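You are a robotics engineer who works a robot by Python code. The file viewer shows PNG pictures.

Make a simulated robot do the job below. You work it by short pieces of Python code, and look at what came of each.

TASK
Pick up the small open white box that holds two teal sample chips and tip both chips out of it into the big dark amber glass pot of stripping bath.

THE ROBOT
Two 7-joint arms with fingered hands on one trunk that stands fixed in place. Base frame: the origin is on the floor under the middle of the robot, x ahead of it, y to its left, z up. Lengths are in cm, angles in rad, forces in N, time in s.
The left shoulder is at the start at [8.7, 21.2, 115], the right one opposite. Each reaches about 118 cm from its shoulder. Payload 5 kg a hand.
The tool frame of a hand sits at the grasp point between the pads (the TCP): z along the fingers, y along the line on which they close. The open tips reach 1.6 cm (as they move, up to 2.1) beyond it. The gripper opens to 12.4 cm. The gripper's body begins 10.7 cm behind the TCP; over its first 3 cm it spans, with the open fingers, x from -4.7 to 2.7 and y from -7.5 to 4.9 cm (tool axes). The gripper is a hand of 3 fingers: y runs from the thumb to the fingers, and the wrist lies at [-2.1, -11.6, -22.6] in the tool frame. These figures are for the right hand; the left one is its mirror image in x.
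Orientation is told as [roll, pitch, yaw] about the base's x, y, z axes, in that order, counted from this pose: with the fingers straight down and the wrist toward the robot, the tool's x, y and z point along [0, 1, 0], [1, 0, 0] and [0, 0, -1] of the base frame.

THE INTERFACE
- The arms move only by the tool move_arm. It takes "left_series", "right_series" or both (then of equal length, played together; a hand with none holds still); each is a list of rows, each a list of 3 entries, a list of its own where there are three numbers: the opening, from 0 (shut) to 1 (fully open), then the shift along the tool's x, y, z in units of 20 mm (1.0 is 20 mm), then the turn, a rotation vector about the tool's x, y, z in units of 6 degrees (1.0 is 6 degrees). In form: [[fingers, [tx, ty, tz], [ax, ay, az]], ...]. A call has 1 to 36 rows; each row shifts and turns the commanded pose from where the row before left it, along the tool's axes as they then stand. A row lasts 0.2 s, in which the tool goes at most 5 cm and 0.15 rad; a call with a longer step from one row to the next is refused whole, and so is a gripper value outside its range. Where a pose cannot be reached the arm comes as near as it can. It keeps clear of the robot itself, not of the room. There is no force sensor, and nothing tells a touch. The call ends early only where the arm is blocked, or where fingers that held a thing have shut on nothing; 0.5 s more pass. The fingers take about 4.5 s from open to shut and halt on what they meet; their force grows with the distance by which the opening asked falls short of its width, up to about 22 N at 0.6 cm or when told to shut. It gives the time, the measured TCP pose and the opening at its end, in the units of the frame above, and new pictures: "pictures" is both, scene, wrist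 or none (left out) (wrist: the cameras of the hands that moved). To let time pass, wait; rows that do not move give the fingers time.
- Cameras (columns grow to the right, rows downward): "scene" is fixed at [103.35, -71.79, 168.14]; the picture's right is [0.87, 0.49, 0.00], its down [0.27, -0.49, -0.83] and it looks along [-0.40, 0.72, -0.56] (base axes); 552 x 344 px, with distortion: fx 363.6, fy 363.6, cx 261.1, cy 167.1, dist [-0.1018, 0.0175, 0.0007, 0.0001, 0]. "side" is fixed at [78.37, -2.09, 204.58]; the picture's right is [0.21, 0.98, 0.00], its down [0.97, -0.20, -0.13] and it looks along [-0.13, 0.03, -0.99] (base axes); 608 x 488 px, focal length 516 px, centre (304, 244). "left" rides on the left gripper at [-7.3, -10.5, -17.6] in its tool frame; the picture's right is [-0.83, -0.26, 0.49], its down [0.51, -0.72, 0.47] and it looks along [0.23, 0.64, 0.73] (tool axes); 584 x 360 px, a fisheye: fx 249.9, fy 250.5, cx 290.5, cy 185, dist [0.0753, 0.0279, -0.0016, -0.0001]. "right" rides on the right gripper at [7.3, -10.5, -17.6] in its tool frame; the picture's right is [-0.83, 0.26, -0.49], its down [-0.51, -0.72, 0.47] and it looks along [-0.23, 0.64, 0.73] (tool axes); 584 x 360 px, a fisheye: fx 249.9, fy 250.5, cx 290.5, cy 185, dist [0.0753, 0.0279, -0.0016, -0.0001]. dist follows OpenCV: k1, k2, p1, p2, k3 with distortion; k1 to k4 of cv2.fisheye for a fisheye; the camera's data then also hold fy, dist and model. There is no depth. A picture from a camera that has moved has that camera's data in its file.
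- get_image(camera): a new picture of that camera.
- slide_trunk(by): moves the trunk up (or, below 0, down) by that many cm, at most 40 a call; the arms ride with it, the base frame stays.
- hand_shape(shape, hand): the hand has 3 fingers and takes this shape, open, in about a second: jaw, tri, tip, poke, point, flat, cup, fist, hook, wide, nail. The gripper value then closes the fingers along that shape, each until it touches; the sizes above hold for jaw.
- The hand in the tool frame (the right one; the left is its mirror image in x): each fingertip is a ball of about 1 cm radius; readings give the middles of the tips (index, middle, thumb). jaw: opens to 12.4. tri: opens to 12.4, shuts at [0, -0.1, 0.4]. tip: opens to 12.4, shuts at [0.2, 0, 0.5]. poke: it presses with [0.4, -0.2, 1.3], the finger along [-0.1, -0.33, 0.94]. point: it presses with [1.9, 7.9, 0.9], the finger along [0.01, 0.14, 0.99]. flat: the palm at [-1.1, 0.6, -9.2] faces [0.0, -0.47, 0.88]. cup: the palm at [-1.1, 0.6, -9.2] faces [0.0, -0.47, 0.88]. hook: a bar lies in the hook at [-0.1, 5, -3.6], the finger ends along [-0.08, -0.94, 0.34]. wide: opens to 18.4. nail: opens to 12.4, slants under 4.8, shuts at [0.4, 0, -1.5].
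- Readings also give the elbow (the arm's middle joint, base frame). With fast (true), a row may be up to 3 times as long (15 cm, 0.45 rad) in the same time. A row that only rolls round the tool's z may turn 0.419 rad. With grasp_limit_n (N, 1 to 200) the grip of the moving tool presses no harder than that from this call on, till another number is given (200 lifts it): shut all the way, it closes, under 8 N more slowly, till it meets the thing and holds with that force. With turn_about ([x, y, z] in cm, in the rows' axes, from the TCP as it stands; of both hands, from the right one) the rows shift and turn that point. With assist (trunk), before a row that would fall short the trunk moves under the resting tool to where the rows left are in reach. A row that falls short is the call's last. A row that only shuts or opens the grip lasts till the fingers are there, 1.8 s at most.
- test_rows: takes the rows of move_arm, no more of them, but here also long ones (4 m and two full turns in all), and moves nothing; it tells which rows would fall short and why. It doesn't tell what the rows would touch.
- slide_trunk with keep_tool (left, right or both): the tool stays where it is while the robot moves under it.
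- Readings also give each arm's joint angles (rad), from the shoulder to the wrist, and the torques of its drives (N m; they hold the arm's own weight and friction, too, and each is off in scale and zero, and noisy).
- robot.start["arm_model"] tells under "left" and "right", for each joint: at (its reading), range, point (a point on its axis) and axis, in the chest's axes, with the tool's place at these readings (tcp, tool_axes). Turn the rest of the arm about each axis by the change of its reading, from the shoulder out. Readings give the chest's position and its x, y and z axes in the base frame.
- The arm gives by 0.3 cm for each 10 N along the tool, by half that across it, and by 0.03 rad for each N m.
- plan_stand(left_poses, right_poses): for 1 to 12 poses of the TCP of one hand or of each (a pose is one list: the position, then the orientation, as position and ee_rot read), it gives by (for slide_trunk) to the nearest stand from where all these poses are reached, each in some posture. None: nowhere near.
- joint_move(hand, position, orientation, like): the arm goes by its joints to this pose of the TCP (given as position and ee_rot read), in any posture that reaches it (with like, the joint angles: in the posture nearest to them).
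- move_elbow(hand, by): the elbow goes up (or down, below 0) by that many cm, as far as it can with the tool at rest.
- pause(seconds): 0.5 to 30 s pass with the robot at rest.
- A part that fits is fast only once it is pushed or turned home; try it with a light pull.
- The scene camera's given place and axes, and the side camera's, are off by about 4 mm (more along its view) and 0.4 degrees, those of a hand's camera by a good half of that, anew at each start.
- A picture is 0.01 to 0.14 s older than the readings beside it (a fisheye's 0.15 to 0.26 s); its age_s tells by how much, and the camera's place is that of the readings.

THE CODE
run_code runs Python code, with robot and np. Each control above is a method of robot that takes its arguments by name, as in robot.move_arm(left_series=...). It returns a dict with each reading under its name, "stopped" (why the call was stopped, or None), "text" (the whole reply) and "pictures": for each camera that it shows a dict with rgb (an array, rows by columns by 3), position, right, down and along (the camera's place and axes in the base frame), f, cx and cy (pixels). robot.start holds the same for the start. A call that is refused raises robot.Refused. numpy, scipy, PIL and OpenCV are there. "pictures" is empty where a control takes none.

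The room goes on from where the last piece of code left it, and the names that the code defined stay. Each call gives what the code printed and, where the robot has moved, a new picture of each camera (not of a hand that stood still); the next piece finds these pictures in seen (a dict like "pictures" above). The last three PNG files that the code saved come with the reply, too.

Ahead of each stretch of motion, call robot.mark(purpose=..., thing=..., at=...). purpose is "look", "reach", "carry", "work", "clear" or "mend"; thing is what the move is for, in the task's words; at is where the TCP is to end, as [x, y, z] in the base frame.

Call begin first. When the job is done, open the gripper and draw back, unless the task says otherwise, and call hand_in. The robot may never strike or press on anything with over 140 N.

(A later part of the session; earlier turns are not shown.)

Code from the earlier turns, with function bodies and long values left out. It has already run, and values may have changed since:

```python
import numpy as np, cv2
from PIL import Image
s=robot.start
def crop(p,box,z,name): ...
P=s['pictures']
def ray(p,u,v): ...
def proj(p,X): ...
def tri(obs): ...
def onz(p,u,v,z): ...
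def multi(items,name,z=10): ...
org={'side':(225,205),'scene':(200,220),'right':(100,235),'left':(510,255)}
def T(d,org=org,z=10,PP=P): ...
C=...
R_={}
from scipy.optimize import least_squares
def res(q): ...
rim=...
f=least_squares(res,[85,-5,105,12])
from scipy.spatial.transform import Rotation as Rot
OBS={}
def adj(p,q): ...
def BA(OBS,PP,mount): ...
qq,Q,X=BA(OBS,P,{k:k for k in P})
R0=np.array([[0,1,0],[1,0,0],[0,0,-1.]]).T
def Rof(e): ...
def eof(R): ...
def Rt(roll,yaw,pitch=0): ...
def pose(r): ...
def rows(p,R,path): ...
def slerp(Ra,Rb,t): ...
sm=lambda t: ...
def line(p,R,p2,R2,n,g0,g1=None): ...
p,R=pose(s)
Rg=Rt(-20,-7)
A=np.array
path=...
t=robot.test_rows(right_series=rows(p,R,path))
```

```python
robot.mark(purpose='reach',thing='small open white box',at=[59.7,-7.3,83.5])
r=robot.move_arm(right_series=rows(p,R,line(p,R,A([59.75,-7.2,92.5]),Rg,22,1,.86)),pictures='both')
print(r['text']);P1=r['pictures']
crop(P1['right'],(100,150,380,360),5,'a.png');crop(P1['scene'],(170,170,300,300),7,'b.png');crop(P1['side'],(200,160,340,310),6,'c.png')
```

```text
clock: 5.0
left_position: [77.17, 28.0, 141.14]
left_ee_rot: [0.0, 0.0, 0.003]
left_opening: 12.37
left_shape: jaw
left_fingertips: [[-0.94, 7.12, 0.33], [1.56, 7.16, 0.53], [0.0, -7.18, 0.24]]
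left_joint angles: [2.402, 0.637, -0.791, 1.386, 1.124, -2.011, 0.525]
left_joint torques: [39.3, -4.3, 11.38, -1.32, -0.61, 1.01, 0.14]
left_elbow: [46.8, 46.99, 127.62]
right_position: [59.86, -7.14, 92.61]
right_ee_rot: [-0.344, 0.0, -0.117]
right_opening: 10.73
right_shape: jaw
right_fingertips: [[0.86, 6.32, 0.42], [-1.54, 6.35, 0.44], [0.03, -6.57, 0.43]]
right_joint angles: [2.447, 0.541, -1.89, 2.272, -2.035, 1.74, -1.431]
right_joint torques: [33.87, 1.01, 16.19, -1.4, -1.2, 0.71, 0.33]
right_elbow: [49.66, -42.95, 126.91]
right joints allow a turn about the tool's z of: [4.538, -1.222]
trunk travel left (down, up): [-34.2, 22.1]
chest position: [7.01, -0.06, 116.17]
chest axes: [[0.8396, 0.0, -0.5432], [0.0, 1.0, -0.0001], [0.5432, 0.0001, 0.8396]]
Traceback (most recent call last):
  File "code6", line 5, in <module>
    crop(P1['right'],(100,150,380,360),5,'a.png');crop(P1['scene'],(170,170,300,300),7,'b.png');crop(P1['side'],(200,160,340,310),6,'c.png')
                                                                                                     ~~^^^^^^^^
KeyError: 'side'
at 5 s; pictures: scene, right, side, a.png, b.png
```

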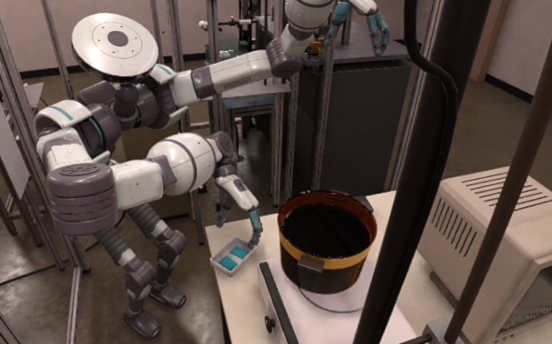

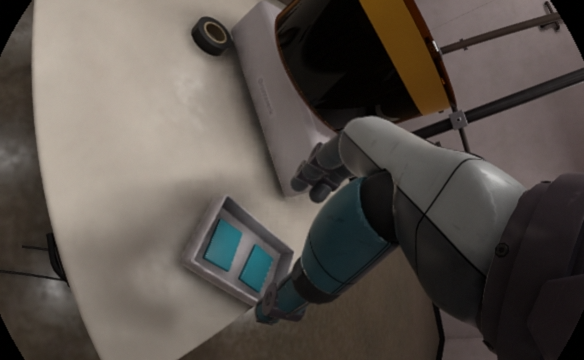

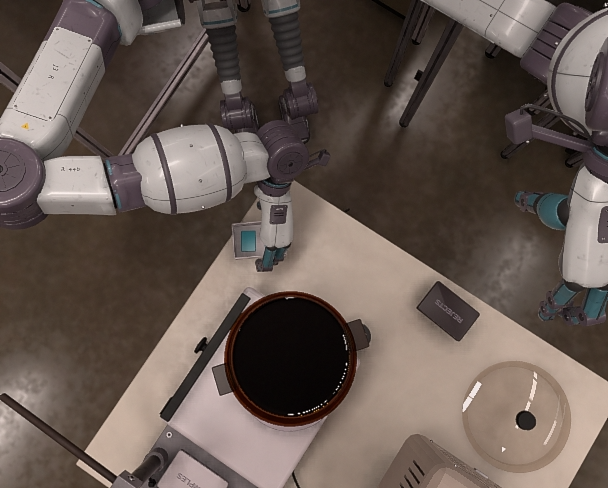

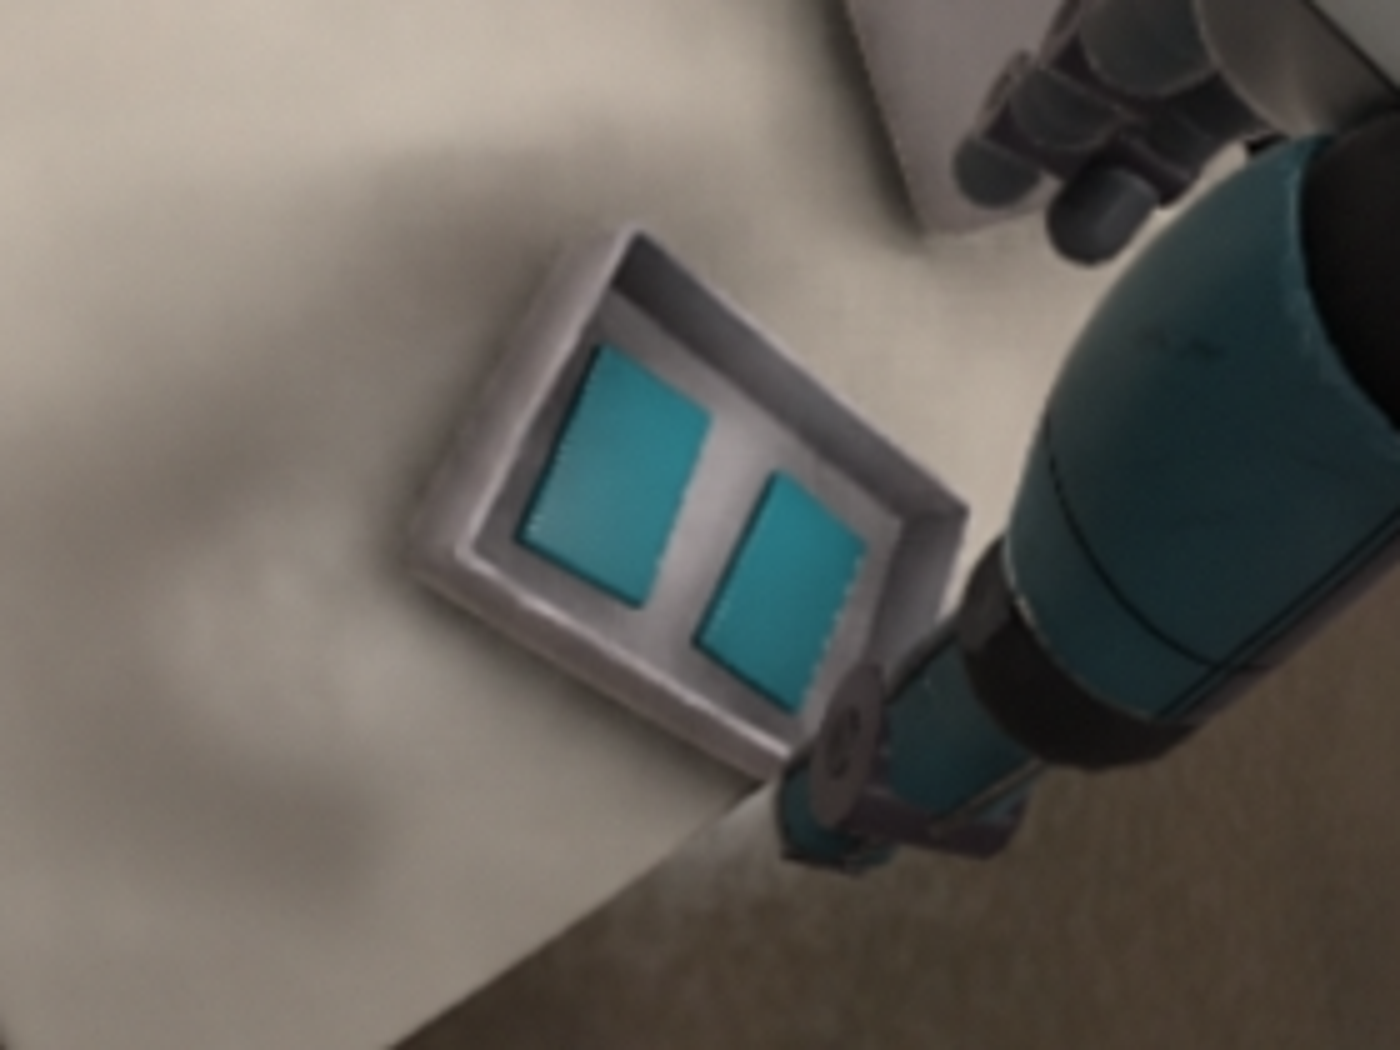

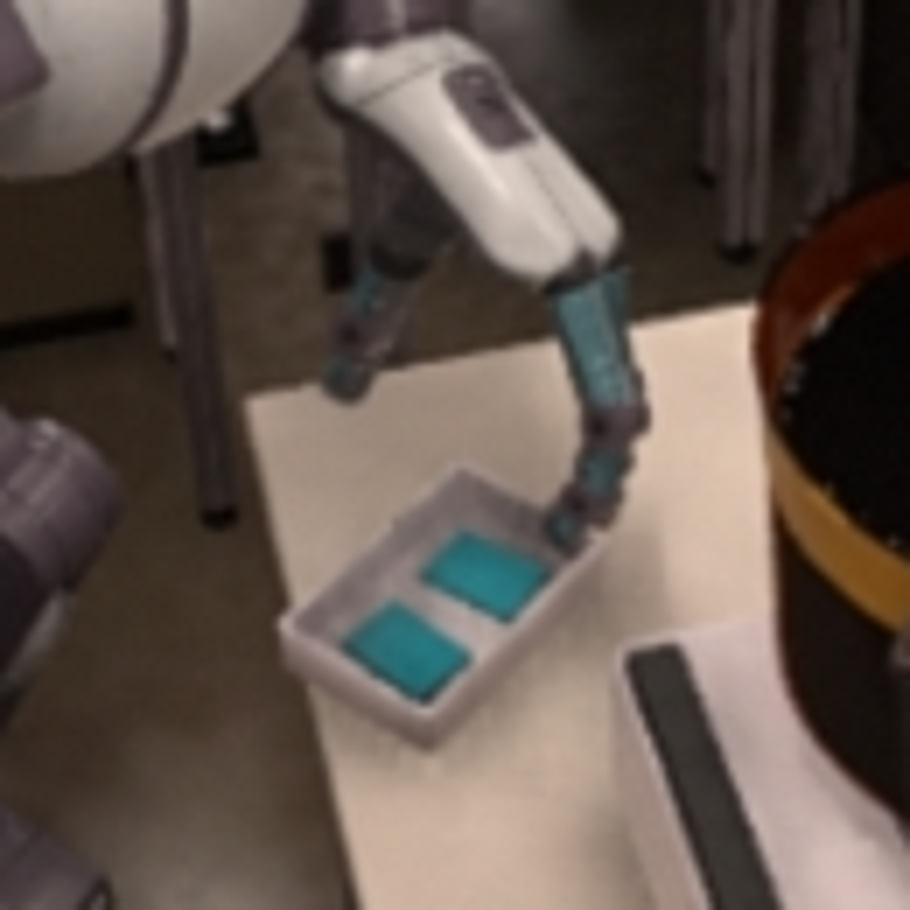

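```python
S1=dict(seen);p,R=pose(r)
tips=p+A(r['right_fingertips'])@R.T;print(tips)
print('tips in right (crop px)',(proj(P1['right'],tips)+.5-[100,150])*5)
print('tips in scene',(proj(Q['scene'],tips)+.5-[170,170])*7,(proj(P['scene'],tips)+.5-[170,170])*7)
O2={k:list(v) for k,v in OBS.items()}
for k,(u,v) in dict(B=(455,552),C=(636,222),D=(972,510),c1A=(793,713),c1B=(698,638),c1C=(779,470),c2A=(643,603),c2B=(521,535),c2D=(712,412)).items():
    O2[k].append(('r1',100+u/5-.5,150+v/5-.5))
PP=dict(P);PP['r1']=P1['right'];mount={k:k for k in P};mount['r1']='right'
qq,Q,X=BA(O2,PP,mount)
for k,v in X.items():print(k,v)
print('tips in right (crop px)',(proj(Q['r1'],tips)+.5-[100,150])*5)
print('tips in scene',(proj(Q['scene'],tips)+.5-[170,170])*7)
for h in (2.2,2.5,2.8,3.1):
    print(h,(proj(Q['r1'],X['B']-[0,0,h])+.5-[100,150])*5,(proj(Q['r1'],X['C']-[0,0,h])+.5-[100,150])*5,(proj(Q['scene'],X['D']-[0,0,h])+.5-[170,170])*7)
from PIL import ImageDraw
def over(p,cam,box,z,pts,name,rad=None):
    im=Image.fromarray(p['rgb']).crop(box);im=im.resize((im.width*z,im.height*z),Image.BICUBIC);d=ImageDraw.Draw(im)
    for Xp in pts:
        u,v=(proj(cam,Xp)[0]+.5-box[:2])*z;k=3 if rad is None else rad*cam['f']*z/np.linalg.norm(Xp-cam['position'])
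        d.ellipse([u-k,v-k,u+k,v+k],outline='red')
    im.save(name)
over(S1['side'],Q['side'],(220,200,310,290),10,list(tips),'a.png',1)
over(S1['right'],Q['r1'],(230,140,360,340),5,list(tips),'b.png',1)
over(S1['scene'],Q['scene'],(200,190,290,280),10,list(tips),'c.png',1)
```

```text
[[66.21 -7.21 91.92]
 [65.98 -9.47 92.72]
 [53.32 -6.49 92.2 ]]
tips in right (crop px) [[ 993.63  154.23]
 [1087.57  212.85]
 [ 826.65  800.18]]
tips in scene [[591.46 482.87]
 [558.66 502.04]
 [342.39 361.63]] [[617.04 496.77]
 [584.36 516.12]
 [366.7  376.27]]
rms 0.29595272857575766
left [ 0.46 -0.11 -0.17] [-0.51  0.33 -0.17]
right [-0.09 -0.1  -0.3 ] [-0.1   0.03  0.02]
scene [ 0.12 -0.26  0.28] [ 0.01  0.27 -0.19]
side [ 0.06 -0.01  0.23] [ 0.1  -0.06 -0.02]
A [ 54.61 -14.55  85.39]
B [56.1  -2.52 84.99]
C [64.16 -3.46 85.23]
D [ 62.65 -15.37  85.22]
c1A [ 56.36 -12.77  83.33]
c1B [57.08 -9.47 83.4 ]
c1C [ 61.81 -10.44  83.31]
c2A [57.25 -7.8  83.42]
c2B [57.42 -4.45 83.44]
c2D [62.16 -8.05 83.35]
tc [43.08 -1.42 82.06]
tc2 [101.03 -59.12  82.86]
hR [ 84.69 -20.85 106.56]
hR2 [ 89.88 -20.28 106.8 ]
hL [ 81.57   7.93 106.45]
st [ 71.46 -14.24  92.91]
tips in right (crop px) [[ 996.78  157.05]
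 [1089.55  214.84]
 [ 834.17  794.6 ]]
tips in scene [[600.37 504.59]
 [567.48 524.05]
 [349.84 382.72]]
2.2 [[405.26 556.62]] [[581.39 245.03]] [[429.35 749.1 ]]
2.5 [[399.06 557.21]] [[574.47 248.03]] [[429.67 753.76]]
2.8 [[392.99 557.79]] [[567.66 250.99]] [[430.   758.39]]
3.1 [[387.02 558.35]] [[560.95 253.91]] [[430.32 763.01]]
at 5 s; pictures: a.png, b.png, c.png
```

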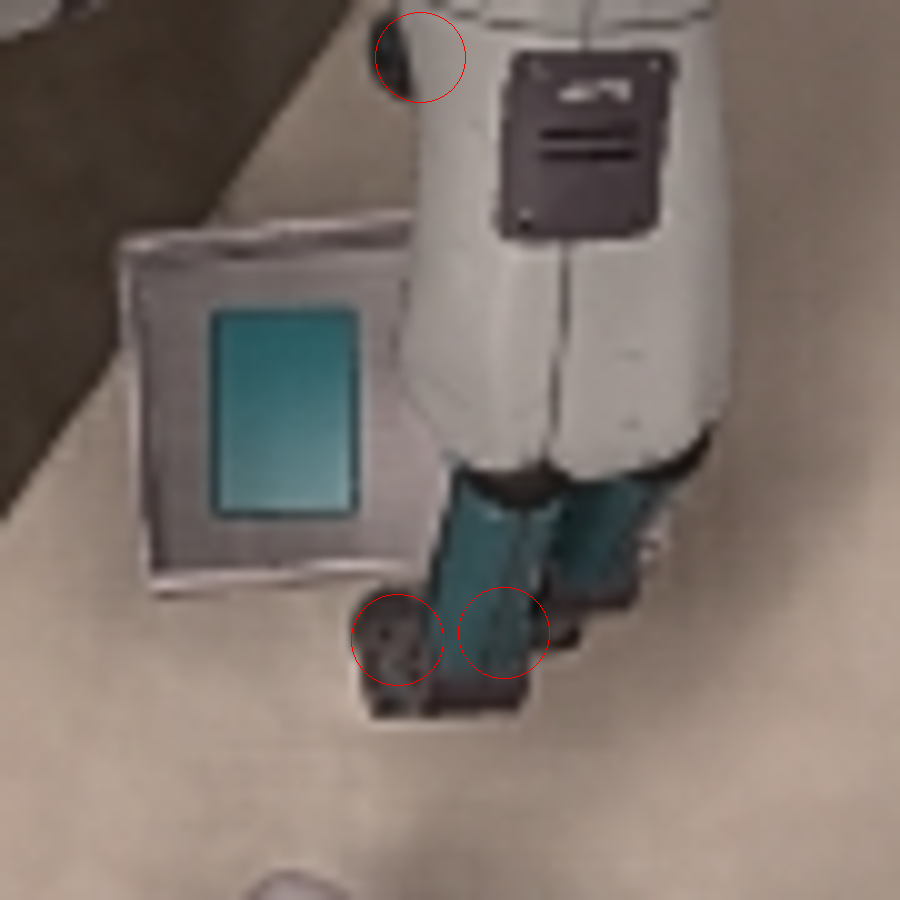

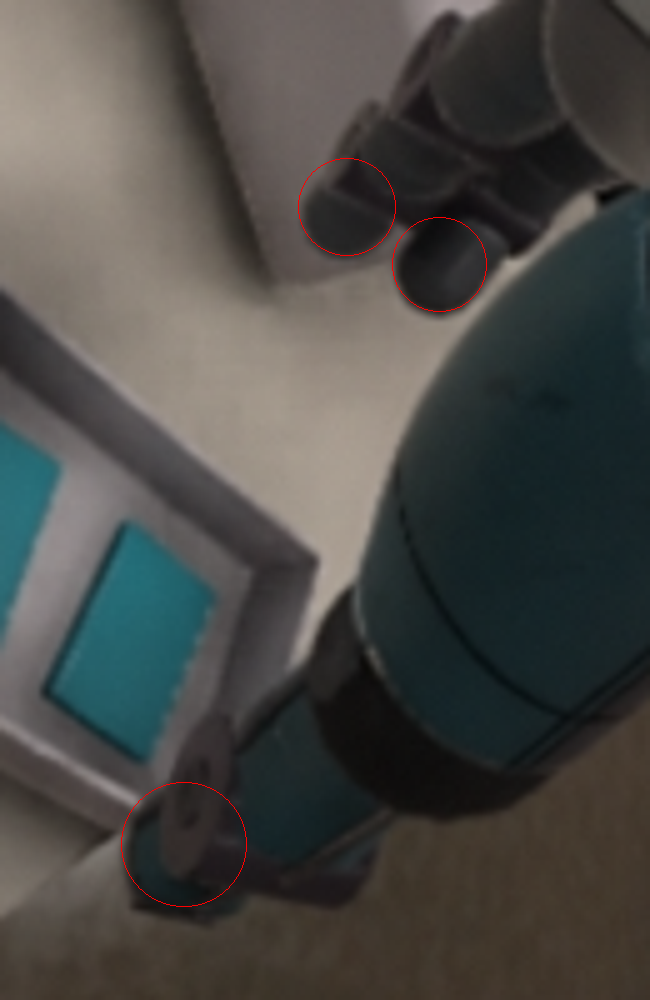

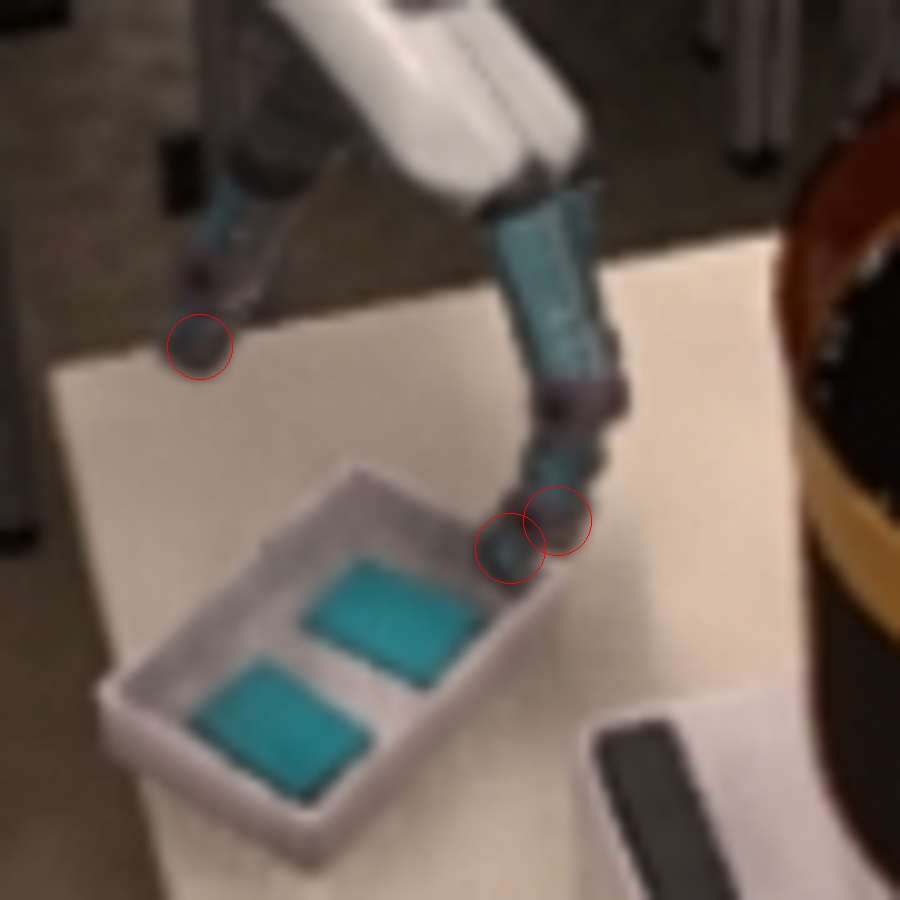

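```python
Rg=Rt(-12,-7.1);pg=A([59.62,-7.7,84.72])
robot.mark(purpose='reach',thing='small open white box',at=pg.tolist())
r=robot.move_arm(right_series=rows(p,R,line(p,R,pg,Rg,9,.86,.80)),pictures='both')
print({k:v for k,v in r.items() if k.startswith('right') or k=='stopped'})
p,R=pose(r);tips=p+A(r['right_fingertips'])@R.T;print(tips)
P2=r['pictures'];c2=adj(P2['right'],qq['right'])
boxpts=[X[k] for k in ['A','B','C','D','c1A','c1B','c1C','c2A','c2B','c2D']]
over(P2['right'],c2,(170,150,360,350),5,boxpts,'a.png')
over(P2['scene'],Q['scene'],(190,200,290,300),9,list(tips),'b.png',1)
```

```text
{'stopped': None, 'right_position': [59.64, -7.75, 84.59], 'right_ee_rot': [-0.217, 0.001, -0.128], 'right_opening': 10.17, 'right_shape': 'jaw', 'right_fingertips': [[0.83, 5.94, 0.46], [-1.5, 5.88, 0.51], [0.05, -5.98, 0.35]], 'right_joint angles': [2.325, 0.606, -1.967, 2.302, -2.232, 1.62, -1.325], 'right_joint torques': [34.5, 0.34, 16.18, 0.65, -1.13, 0.56, 0.44], 'right_elbow': [49.44, -45.91, 121.16], "right joints allow a turn about the tool's z of": [4.712, -1.222]}
[[ 65.62  -7.8   83.96]
 [ 65.27 -10.06  84.41]
 [ 53.71  -7.01  84.24]]
at 7 s; pictures: scene, right, side, a.png, b.png
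```

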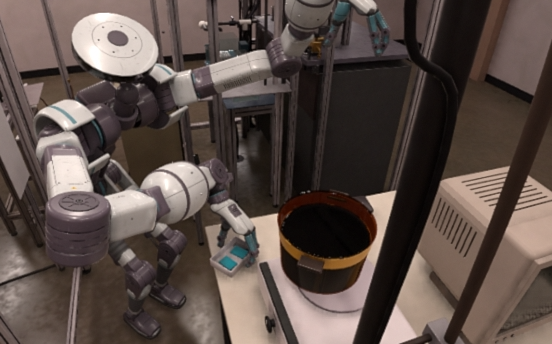

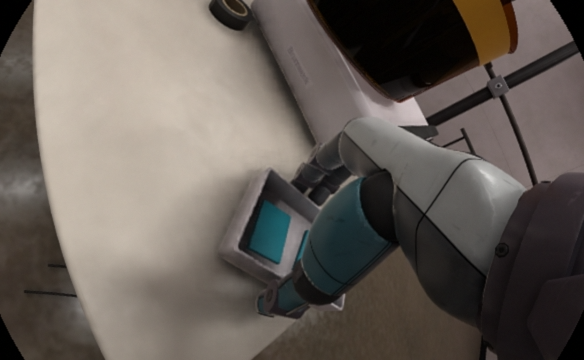

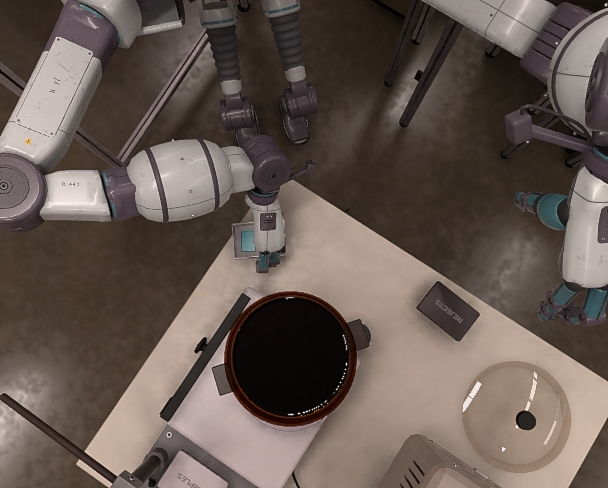

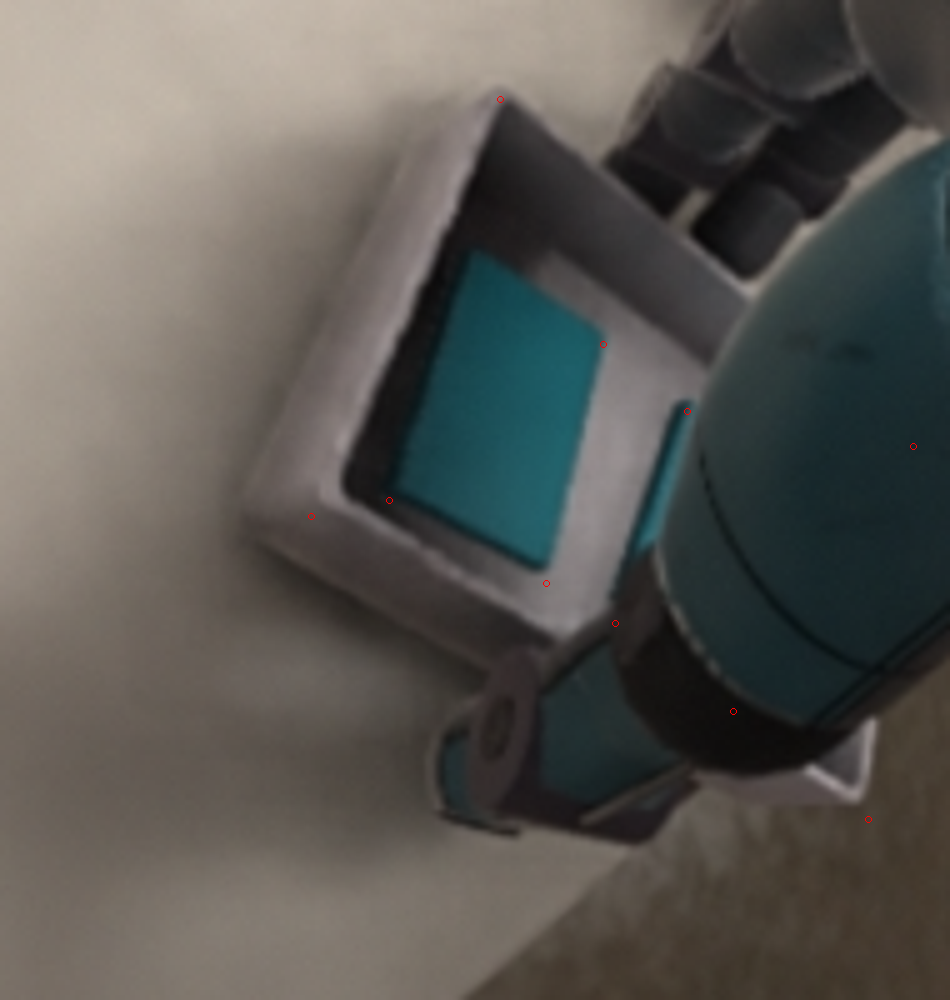

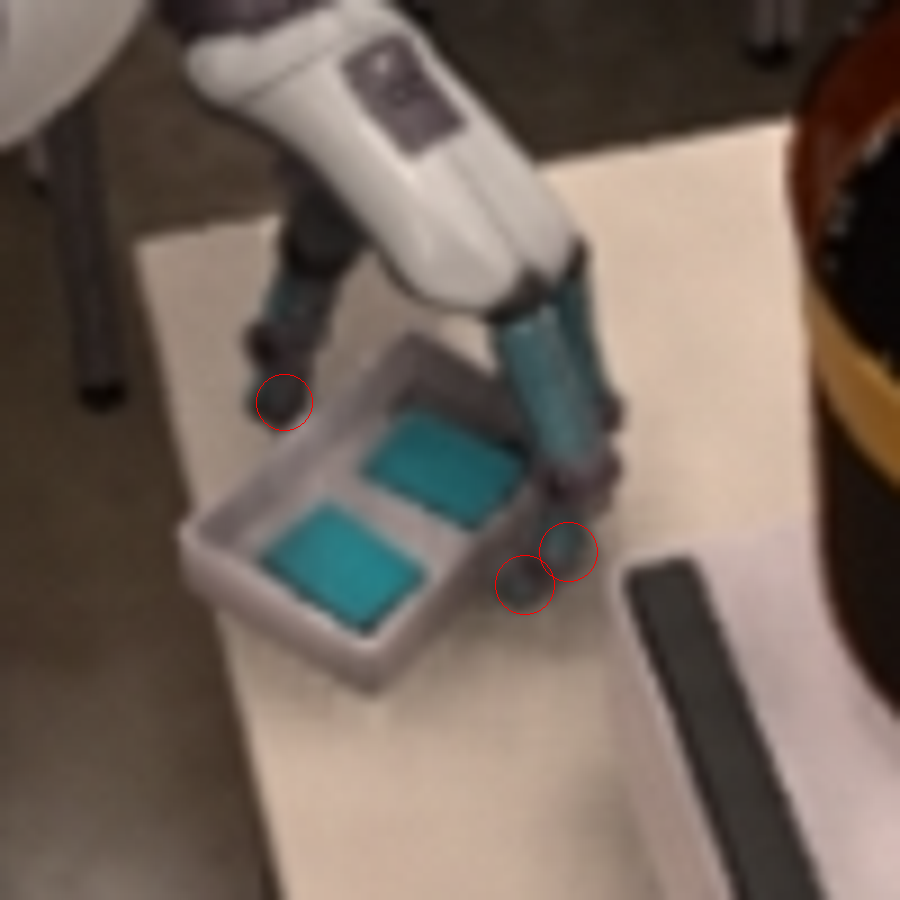

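```python
O3={k:list(v) for k,v in O2.items()}
for k,(u,v) in dict(C=(500,88),B=(322,498),A=(860,800),c2A=(548,567),c2B=(398,486),c2D=(605,333),c1C=(686,400)).items():
    O3[k].append(('r2',170+u/5-.5,150+v/5-.5))
PP['r2']=P2['right'];mount['r2']='right'
qq3,Q3,X3=BA(O3,PP,mount)
for k,v in X3.items():print(k,v)
# direct: box pose in this picture alone, size fixed from the side camera
loc={'A':(-1,-1),'B':(-1,1),'C':(1,1),'D':(1,-1)}
for cam in ('r1','r2'):
  def rr(q):
    o=[]
    for k in O3:
        for c,u,v in O3[k]:
            if c==cam:
                us,vs=[(a,b) for cc,a,b in O3[k] if cc=='side'][0]
                Xk=onz(Q['side'],us,vs,85.1 if k in loc else 83.3)
                Xk=Rot.from_euler('z',q[3]).apply(Xk-[59.4,-9,0])+[59.4,-9,0]+q[:3]
                if k not in loc: Xk[2]+=q[4]
                o+=list(proj(Q3[cam],Xk)[0]-[u,v])
    return o
  f=least_squares(rr,np.zeros(5));print(cam,f.x,np.std(f.fun))
for h in (2.0,2.2,2.5,2.8): print(h,(proj(Q3['r2'],X3['B']-[0,0,h])+.5-[170,150])*5,(proj(Q3['r2'],X3['C']-[0,0,h])+.5-[170,150])*5)
```

```text
rms 0.46841188235916537
left [ 0.53 -0.16 -0.16] [-0.45  0.32 -0.18]
right [ 0.1  -0.01 -0.24] [ 0.03 -0.03  0.15]
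scene [ 0.11 -0.25  0.34] [ 0.06  0.3  -0.29]
side [0.01 0.02 0.28] [ 0.07 -0.04  0.01]
A [ 54.85 -14.48  85.4 ]
B [56.26 -2.56 85.38]
C [64.25 -3.48 85.45]
D [ 62.7  -15.38  85.37]
c1A [ 56.44 -12.79  83.49]
c1B [57.14 -9.5  83.58]
c1C [ 61.95 -10.43  83.5 ]
c2A [57.37 -7.8  83.65]
c2B [57.57 -4.48 83.82]
c2D [62.26 -8.06 83.58]
tc [43.26 -1.44 82.29]
tc2 [101.02 -59.02  83.13]
hR [ 84.74 -20.85 106.74]
hR2 [ 89.92 -20.29 107.  ]
hL [ 81.63   7.86 106.66]
st [ 71.56 -14.25  93.13]
r1 [ 0.1  -0.2   0.01 -0.01 -0.01] 0.7047816431046321
r2 [ 0.43 -0.25 -0.01  0.01 -0.03] 0.6301424679728069
2.0 [[253.6  521.68]] [[434.75 133.28]]
2.2 [[247.73 523.58]] [[428.68 137.41]]
2.5 [[239.12 526.37]] [[419.71 143.5 ]]
2.8 [[230.72 529.08]] [[410.92 149.49]]
at 7 s; pictures: none, as the robot has not moved
```

```python
r=robot.move_arm(right_series=[[0,[0,0,0],[0,0,0]]],grasp_limit_n=10,pictures='both')
def rep(r): print({k:v for k,v in r.items() if k.startswith('right') or k in('stopped','clock')})
rep(r);p,R=pose(r);tips=p+A(r['right_fingertips'])@R.T;print(tips)
P3=r['pictures'];pG,RG=p.copy(),R.copy()
crop(P3['right'],(170,150,360,350),5,'a.png');crop(P3['scene'],(190,200,290,300),9,'b.png')
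```

```text
{'stopped': None, 'clock': 8.8, 'right_position': [59.65, -7.75, 84.58], 'right_ee_rot': [-0.217, 0.001, -0.128], 'right_opening': 7.93, 'right_shape': 'jaw', 'right_fingertips': [[0.81, 4.92, 0.56], [-1.62, 4.98, 0.48], [-0.03, -5.07, 0.4]], 'right_joint angles': [2.325, 0.606, -1.967, 2.302, -2.234, 1.62, -1.325], 'right_joint torques': [33.14, -0.44, 15.55, 0.76, -1.26, 0.69, 0.45], 'right_elbow': [49.44, -45.91, 121.16], "right joints allow a turn about the tool's z of": [4.712, -1.222]}
[[ 64.61  -7.71  83.85]
 [ 64.37 -10.06  84.46]
 [ 54.61  -7.22  84.2 ]]
at 9 s; pictures: scene, right, side, a.png, b.png
```

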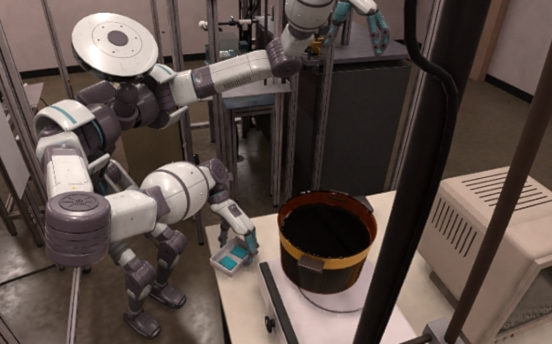

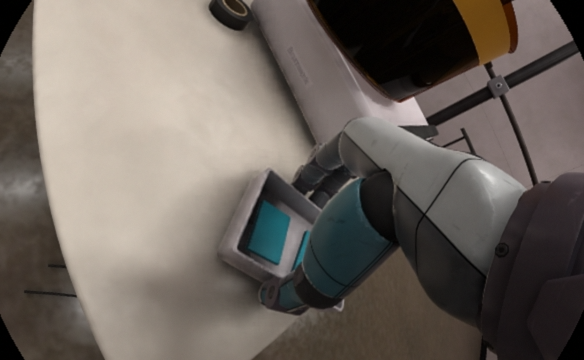

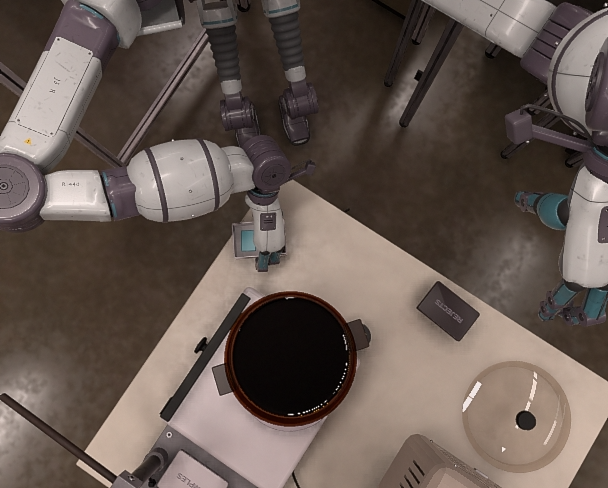

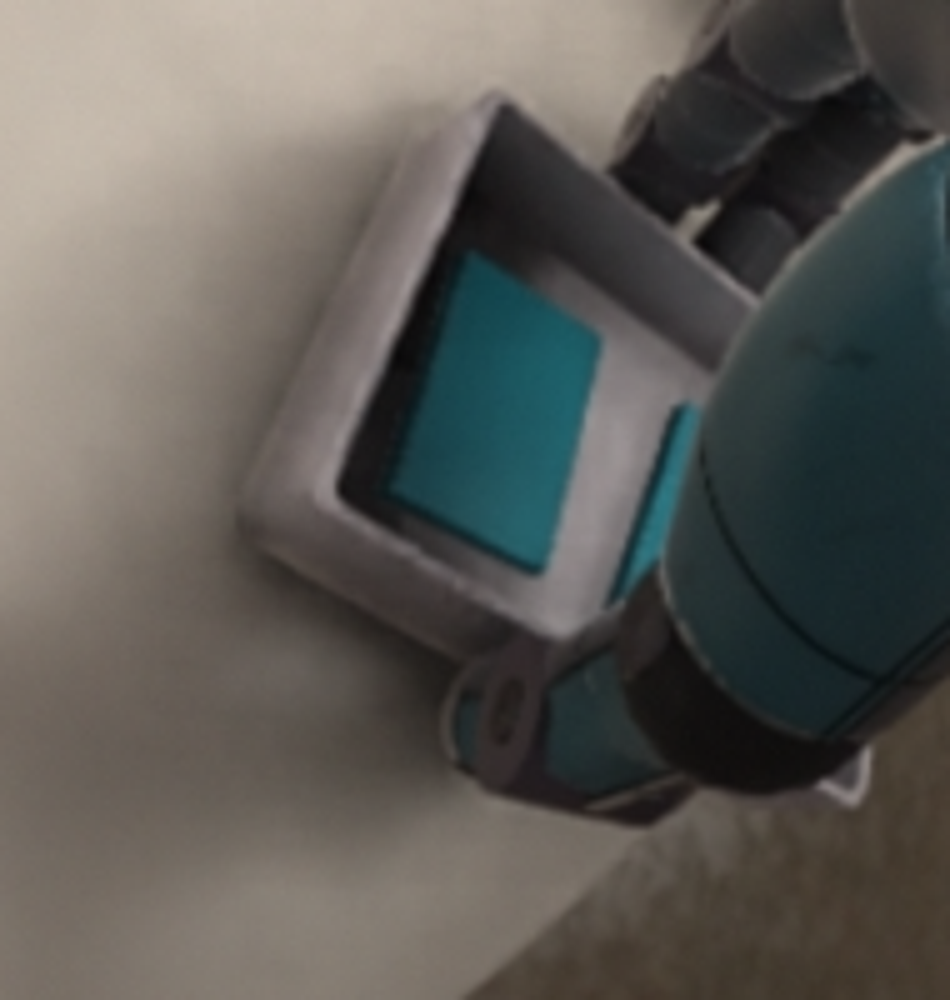

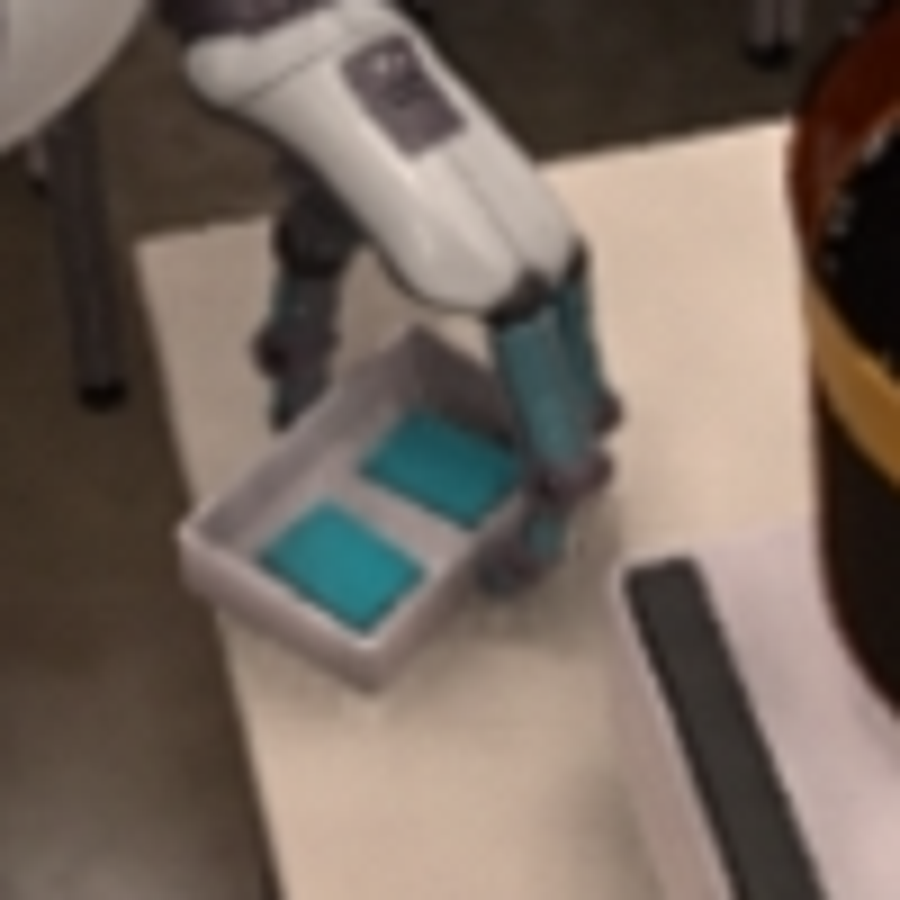

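```python
rim={'side':((200,190),5,[(460,505),(122,840),(460,1183),(787,840),(230,595),(700,615),(225,1090),(690,1075)]),
'scene':((190,170),5,[(437,240),(935,290),(650,100),(700,445),(520,392),(850,410),(500,140),(850,160)]),
'right':((60,90),5,[(368,295),(838,340),(590,122),(620,515),(450,450),(760,480),(760,185),(450,160)]),
'left':((400,60),4,[(140,430),(608,480),(370,250),(390,648),(220,295),(550,590)])}
def res(q):
    o_=[]
    for k,(o,z,pts) in rim.items():
        for u,v in pts:
            Y=onz(Q[k],o[0]+u/z-.5,o[1]+v/z-.5,q[2]); o_.append(np.hypot(Y[0]-q[0],Y[1]-q[1])-q[3])
    return o_
f=least_squares(res,[85,-5,105,12]);pot=f.x;print(pot,np.std(f.fun))
robot.mark(purpose='carry',thing='small open white box with two teal sample chips',at=[86.3,2.0,114.0])
r=robot.move_arm(right_series=rows(p,R,line(p,R,p+[0,0,8],R,7,0)),pictures='both');rep(r);p,R=pose(r)
P4=r['pictures']
multi([(P3['right'],(200,150,360,340)),(P4['right'],(200,150,360,340))],'a.png',4)
```

```text
[ 85.77  -6.25 108.23  12.07] 0.19980700624016262
{'stopped': None, 'clock': 10.6, 'right_position': [59.53, -7.77, 92.69], 'right_ee_rot': [-0.212, 0.001, -0.128], 'right_opening': 7.87, 'right_shape': 'jaw', 'right_fingertips': [[0.81, 4.92, 0.56], [-1.68, 4.89, 0.6], [0.05, -5.11, 0.41]], 'right_joint angles': [2.426, 0.637, -1.861, 2.325, -2.077, 1.662, -1.396], 'right_joint torques': [32.62, -1.17, 16.65, -1.89, -1.17, 0.65, 0.37], 'right_elbow': [47.72, -47.19, 125.3], "right joints allow a turn about the tool's z of": [4.712, -1.222]}
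at 11 s; pictures: scene, right, side, a.png
```

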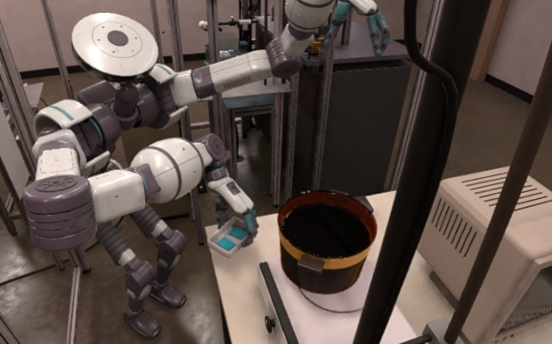

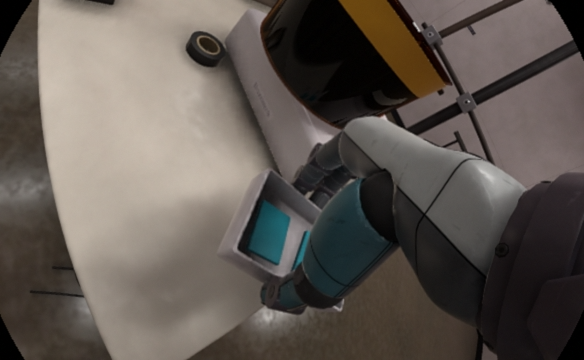

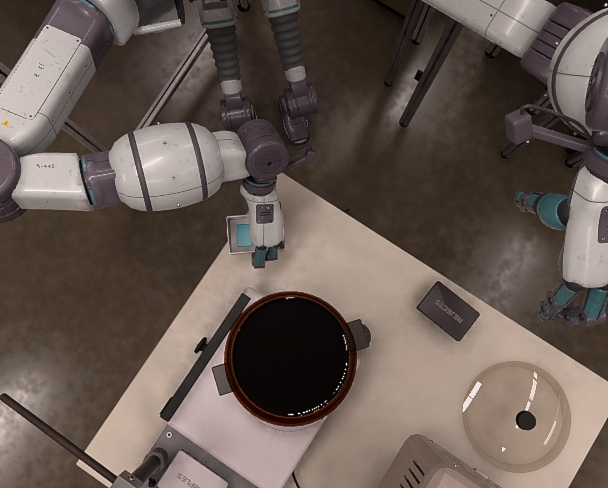

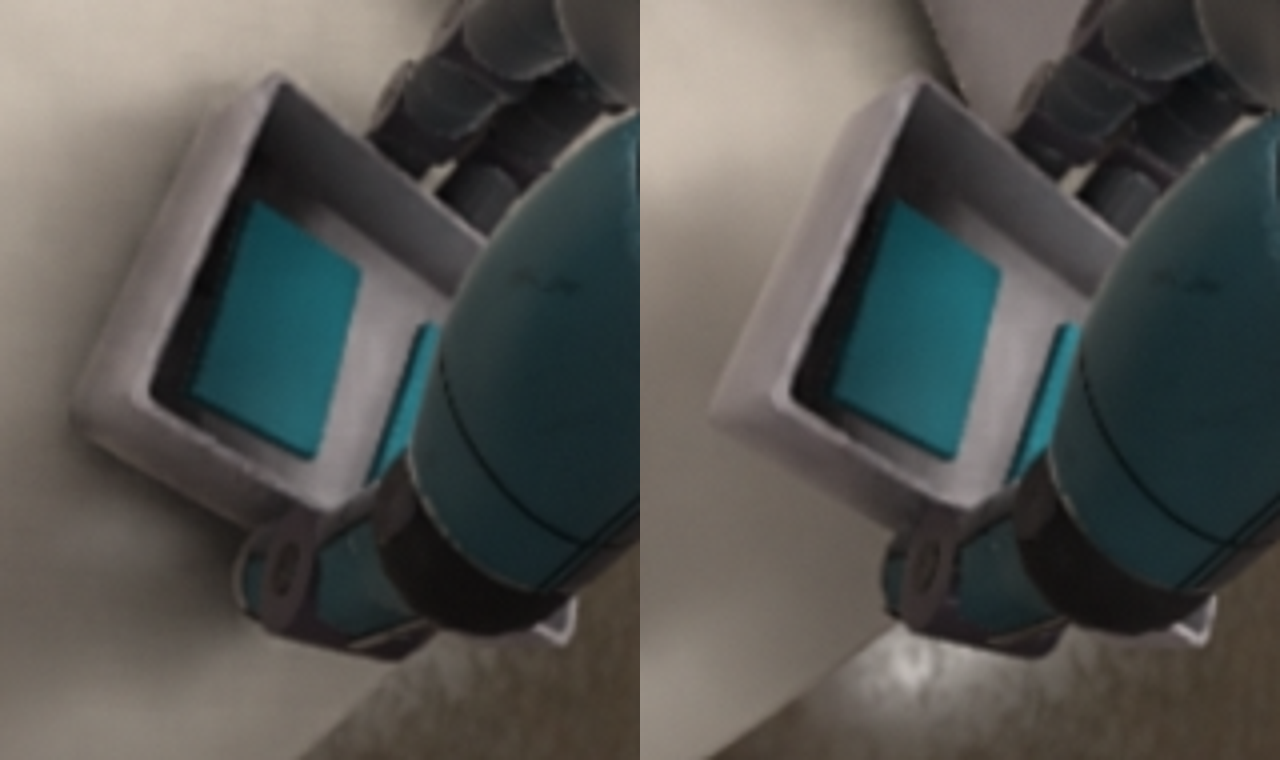

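```python
M=s['arm_model']['right']
cp=A(r['chest position']);cR=A(r['chest axes']).T
def fk(q):
    T_=np.eye(4);pts=[]
    for i in range(7):
        a=A(M['axis'][i]);o=A(M['point'][i]);Ri=Rot.from_rotvec(a/np.linalg.norm(a)*(q[i]-M['at'][i])).as_matrix()
        pts.append(cp+cR@(T_[:3,:3]@o+T_[:3,3]))
        Ti=np.eye(4);Ti[:3,:3]=Ri;Ti[:3,3]=o-Ri@o;T_=T_@Ti
    return cp+cR@(T_[:3,:3]@A(M['tcp'])+T_[:3,3]),cR@T_[:3,:3]@A(M['tool_axes']).T,A(pts)
q0=A(r['right_joint angles']);a_,b_,c_=fk(q0);print(a_,eof(b_),c_[3])
def ik(pp,RR,q):
    def e(x):
        a,b,c=fk(x);return np.r_[a-pp,30*Rot.from_matrix(b@RR.T).as_rotvec(),.3*(x-q),.02*(c[3,2]-125)]
    return least_squares(e,q).x
lipT=RG.T@(A([58.6,-14.95,85.25])-pG);print('lip',lipT)
bx=A([[59.35,-8.95,0]])+A([[a*.992+b*.122,-a*.122+b*.992,z] for a in np.linspace(-4.05,4.05,5) for b in np.linspace(-6,6,9) for z in (82.9,85.25)])
boxT=(bx-pG)@RG
hand=[[x,y,z] for x in(-3.7,3.1) for y in np.linspace(-8,8.3,12) for z in np.linspace(-10.7,1.5,10)]+[[x,y,z] for x in(-4.9,2.7) for y in np.linspace(-8.5,4.9,10) for z in np.linspace(-15,-10.7,5)]
hand=A(hand)
def clr(W):
    rr=np.hypot(W[:,0]-pot[0],W[:,1]-pot[1])-pot[3];return np.hypot(rr,np.maximum(W[:,2]-pot[2],0)).min()
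from scipy.interpolate import PchipInterpolator as PC
lz=PC([0,40,75,100,125,140],[114.3,111,109,109.3,112.5,115.5])
def pourpose(phi,yaw):
    RR=Rt(-12.3+phi,yaw);u=A([np.sin(np.radians(yaw)),-np.cos(np.radians(yaw)),0])
    lip=A([pot[0],pot[1],float(lz(phi))])-1.5*u
    return lip-RR@lipT,RR
for yaw in(-7,-30,15):
    q=q0.copy();print('yaw',yaw)
    for pp in ([60,-7,103],[63,-6,113],[73,-2,114]): q=ik(A(pp),Rt(-12,(-7+yaw)/2),q)
    for phi in range(0,141,5):
        pp,RR=pourpose(phi,yaw);q=ik(pp,RR,q)
        if phi%20==0 or phi==125: print(phi,pp,'hand %.1f box %.1f wrist %.1f'%(clr(pp+hand@RR.T),clr(pp+boxT@RR.T),clr(fk(q)[2][5:6])),q)
```

```text
[59.41 -7.8  92.68] [-0.21  0.   -0.13] [ 47.89 -46.8  125.38]
lip [-7.25 -0.12  0.91]
yaw -7
0 [ 86.96   2.45 113.65] hand 3.3 box 3.7 wrist 28.2 [ 2.36  0.28 -1.44  1.38 -2.09  1.72 -2.09]
20 [ 86.94   2.23 114.38] hand 4.7 box 5.0 wrist 28.2 [ 2.33  0.43 -1.39  1.5  -1.97  1.49 -1.92]
40 [ 86.81   1.17 115.18] hand 4.5 box 5.9 wrist 25.9 [ 2.35  0.6  -1.46  1.62 -1.85  1.15 -1.76]
60 [ 86.59  -0.6  115.52] hand 4.4 box 6.2 wrist 21.4 [ 2.38  0.75 -1.6   1.71 -1.78  0.73 -1.6 ]
80 [ 86.31  -2.88 116.07] hand 4.9 box 6.5 wrist 17.3 [ 2.42  0.86 -1.78  1.77 -1.81  0.3  -1.38]
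100 [ 86.    -5.39 116.58] hand 3.9 box 6.7 wrist 14.4 [ 2.12  0.93 -1.53  1.79 -2.33  0.08 -0.84]
120 [ 85.7   -7.82 118.3 ] hand 1.5 box 8.2 wrist 13.2 [ 1.61  0.85 -0.96  1.78 -2.65  0.01 -0.61]
125 [ 85.63  -8.39 118.84] hand 1.1 box 8.8 wrist 12.8 [ 1.51  0.8  -0.84  1.78 -2.63 -0.01 -0.65]
140 [ 85.45  -9.89 120.68] hand 0.1 box 10.7 wrist 11.1 [ 1.9   0.89 -1.45  1.76 -1.45 -0.57 -1.46]
yaw -30
0 [ 90.26   1.29 113.65] hand 3.3 box 3.7 wrist 28.2 [ 2.37  0.15 -1.47  1.12 -2.12  1.88 -1.88]
20 [ 90.16   1.1  114.38] hand 4.7 box 5.0 wrist 28.2 [ 2.33  0.33 -1.39  1.37 -2.1   1.69 -1.63]
40 [ 89.62   0.18 115.18] hand 4.5 box 5.9 wrist 25.9 [ 2.34  0.52 -1.45  1.6  -2.07  1.39 -1.36]
60 [ 88.73  -1.37 115.52] hand 4.4 box 6.2 wrist 21.4 [ 2.37  0.69 -1.58  1.79 -2.19  1.05 -1.03]
80 [ 87.58  -3.36 116.07] hand 4.9 box 6.5 wrist 17.3 [ 2.4   0.82 -1.73  1.92 -2.55  0.76 -0.53]
100 [ 86.32  -5.55 116.58] hand 3.9 box 6.7 wrist 14.4 [ 2.39  0.88 -1.88  1.99 -3.2   0.68  0.2 ]
120 [ 85.09  -7.67 118.3 ] hand 1.5 box 8.2 wrist 13.1 [ 2.44  0.85 -2.07  1.99 -3.72  0.89  0.87]
125 [ 84.81  -8.16 118.84] hand 1.1 box 8.8 wrist 12.8 [ 2.45  0.83 -2.11  1.98 -3.79  0.98  0.98]
140 [ 84.05  -9.47 120.68] hand 0.1 box 10.7 wrist 11.1 [ 2.45  0.76 -2.18  1.94 -3.91  1.24  1.24]
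yaw 15
0 [ 83.62   2.26 113.65] hand 3.3 box 3.7 wrist 28.2 [ 2.35  0.4  -1.41  1.57 -2.    1.54 -2.34]
20 [ 83.67   2.05 114.38] hand 4.7 box 5.0 wrist 28.2 [ 2.34  0.52 -1.4   1.57 -1.79  1.31 -2.27]
40 [ 83.95   1.02 115.18] hand 4.5 box 5.9 wrist 25.9 [ 2.35  0.64 -1.47  1.57 -1.52  1.01 -2.26]
60 [ 84.41  -0.71 115.52] hand 4.4 box 6.2 wrist 21.4 [ 2.36  0.74 -1.6   1.56 -1.13  0.72 -2.4 ]
80 [ 85.01  -2.93 116.07] hand 4.9 box 6.5 wrist 17.3 [ 2.34  0.81 -1.7   1.53 -0.54  0.53 -2.78]
100 [ 85.66  -5.37 116.58] hand 3.9 box 6.7 wrist 14.4 [ 2.3   0.83 -1.81  1.5   0.24  0.54 -3.33]
120 [ 86.3   -7.74 118.3 ] hand 1.5 box 8.2 wrist 13.1 [ 2.38  0.79 -2.07  1.49  0.97  0.76 -3.74]
125 [ 86.44  -8.28 118.84] hand 1.1 box 8.8 wrist 12.8 [ 2.4   0.77 -2.12  1.49  1.1   0.84 -3.78]
140 [ 86.83  -9.75 120.68] hand 0.1 box 10.7 wrist 11.1 [ 2.43  0.71 -2.24  1.5   1.42  1.04 -3.84]
at 11 s; pictures: none, as the robot has not moved
```

```python
lz=PC([0,40,75,100,125,140],[115,111,109,109.3,113.5,117])
YAW=-4.5
def bez(Pc,t):
    Pc=[A(x,float) for x in Pc]
    while len(Pc)>1: Pc=[a*(1-t)+b*t for a,b in zip(Pc,Pc[1:])]
    return Pc[0]
def retime(dense,n,g,w=25,ramp=.18):
    d=[0]+[np.hypot(np.linalg.norm(b[0]-a[0]),w*np.linalg.norm(Rot.from_matrix(a[1].T@b[1]).as_rotvec())) for a,b in zip(dense,dense[1:])]
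    c=np.cumsum(d);t=(np.arange(n)+.5)/n;v=np.minimum(1,np.minimum(t,1-t)/ramp);ss=np.cumsum(v)/v.sum()*c[-1];out=[]
    for x in ss:
        k=np.interp(x,c,np.arange(len(c)));i=min(int(k),len(c)-2);f_=k-i
        out.append((g,dense[i][0]*(1-f_)+dense[i+1][0]*f_,slerp(dense[i][1],dense[i+1][1],f_)))
    return out
pe,Re=pourpose(0,YAW)
dense=[(bez([p,[59.5,-7.8,112],[58,-7.5,119],[72,-2,115.5],pe],t),slerp(R,Re,t)) for t in np.linspace(0,1,60)]
carry=retime(dense,20,0,ramp=.3)
tilt=retime([pourpose(f_,YAW) for f_ in np.linspace(0,60,30)],13,0,ramp=.25)
print([round(min(clr(a+hand@b.T),clr(a+boxT@b.T)),1) for g,a,b in carry+tilt])
rest=[(0,)+pourpose(f_,YAW) for f_ in range(65,136,5)]
print(robot.test_rows(right_series=rows(p,R,carry[1::2]+tilt[::2]+rest))['text'])
```

```text
[np.float64(5.5), np.float64(5.5), np.float64(5.5), np.float64(5.5), np.float64(5.5), np.float64(5.5), np.float64(5.3), np.float64(4.8), np.float64(4.2), np.float64(4.5), np.float64(5.2), np.float64(5.4), np.float64(5.2), np.float64(5.0), np.float64(4.6), np.float64(4.4), np.float64(4.2), np.float64(4.1), np.float64(4.0), np.float64(4.0), np.float64(4.0), np.float64(4.2), np.float64(4.5), np.float64(4.9), np.float64(4.9), np.float64(4.7), np.float64(4.6), np.float64(4.5), np.float64(4.5), np.float64(4.4), np.float64(4.4), np.float64(4.4), np.float64(4.4)]
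every row is in reach
right fingertips at the last pose, as now bent (base frame): [[90.5, -9.9, 122.4], [90.6, -8.6, 120.3], [80.6, -8.7, 121.6]]
at 11 s; pictures: scene, side
```

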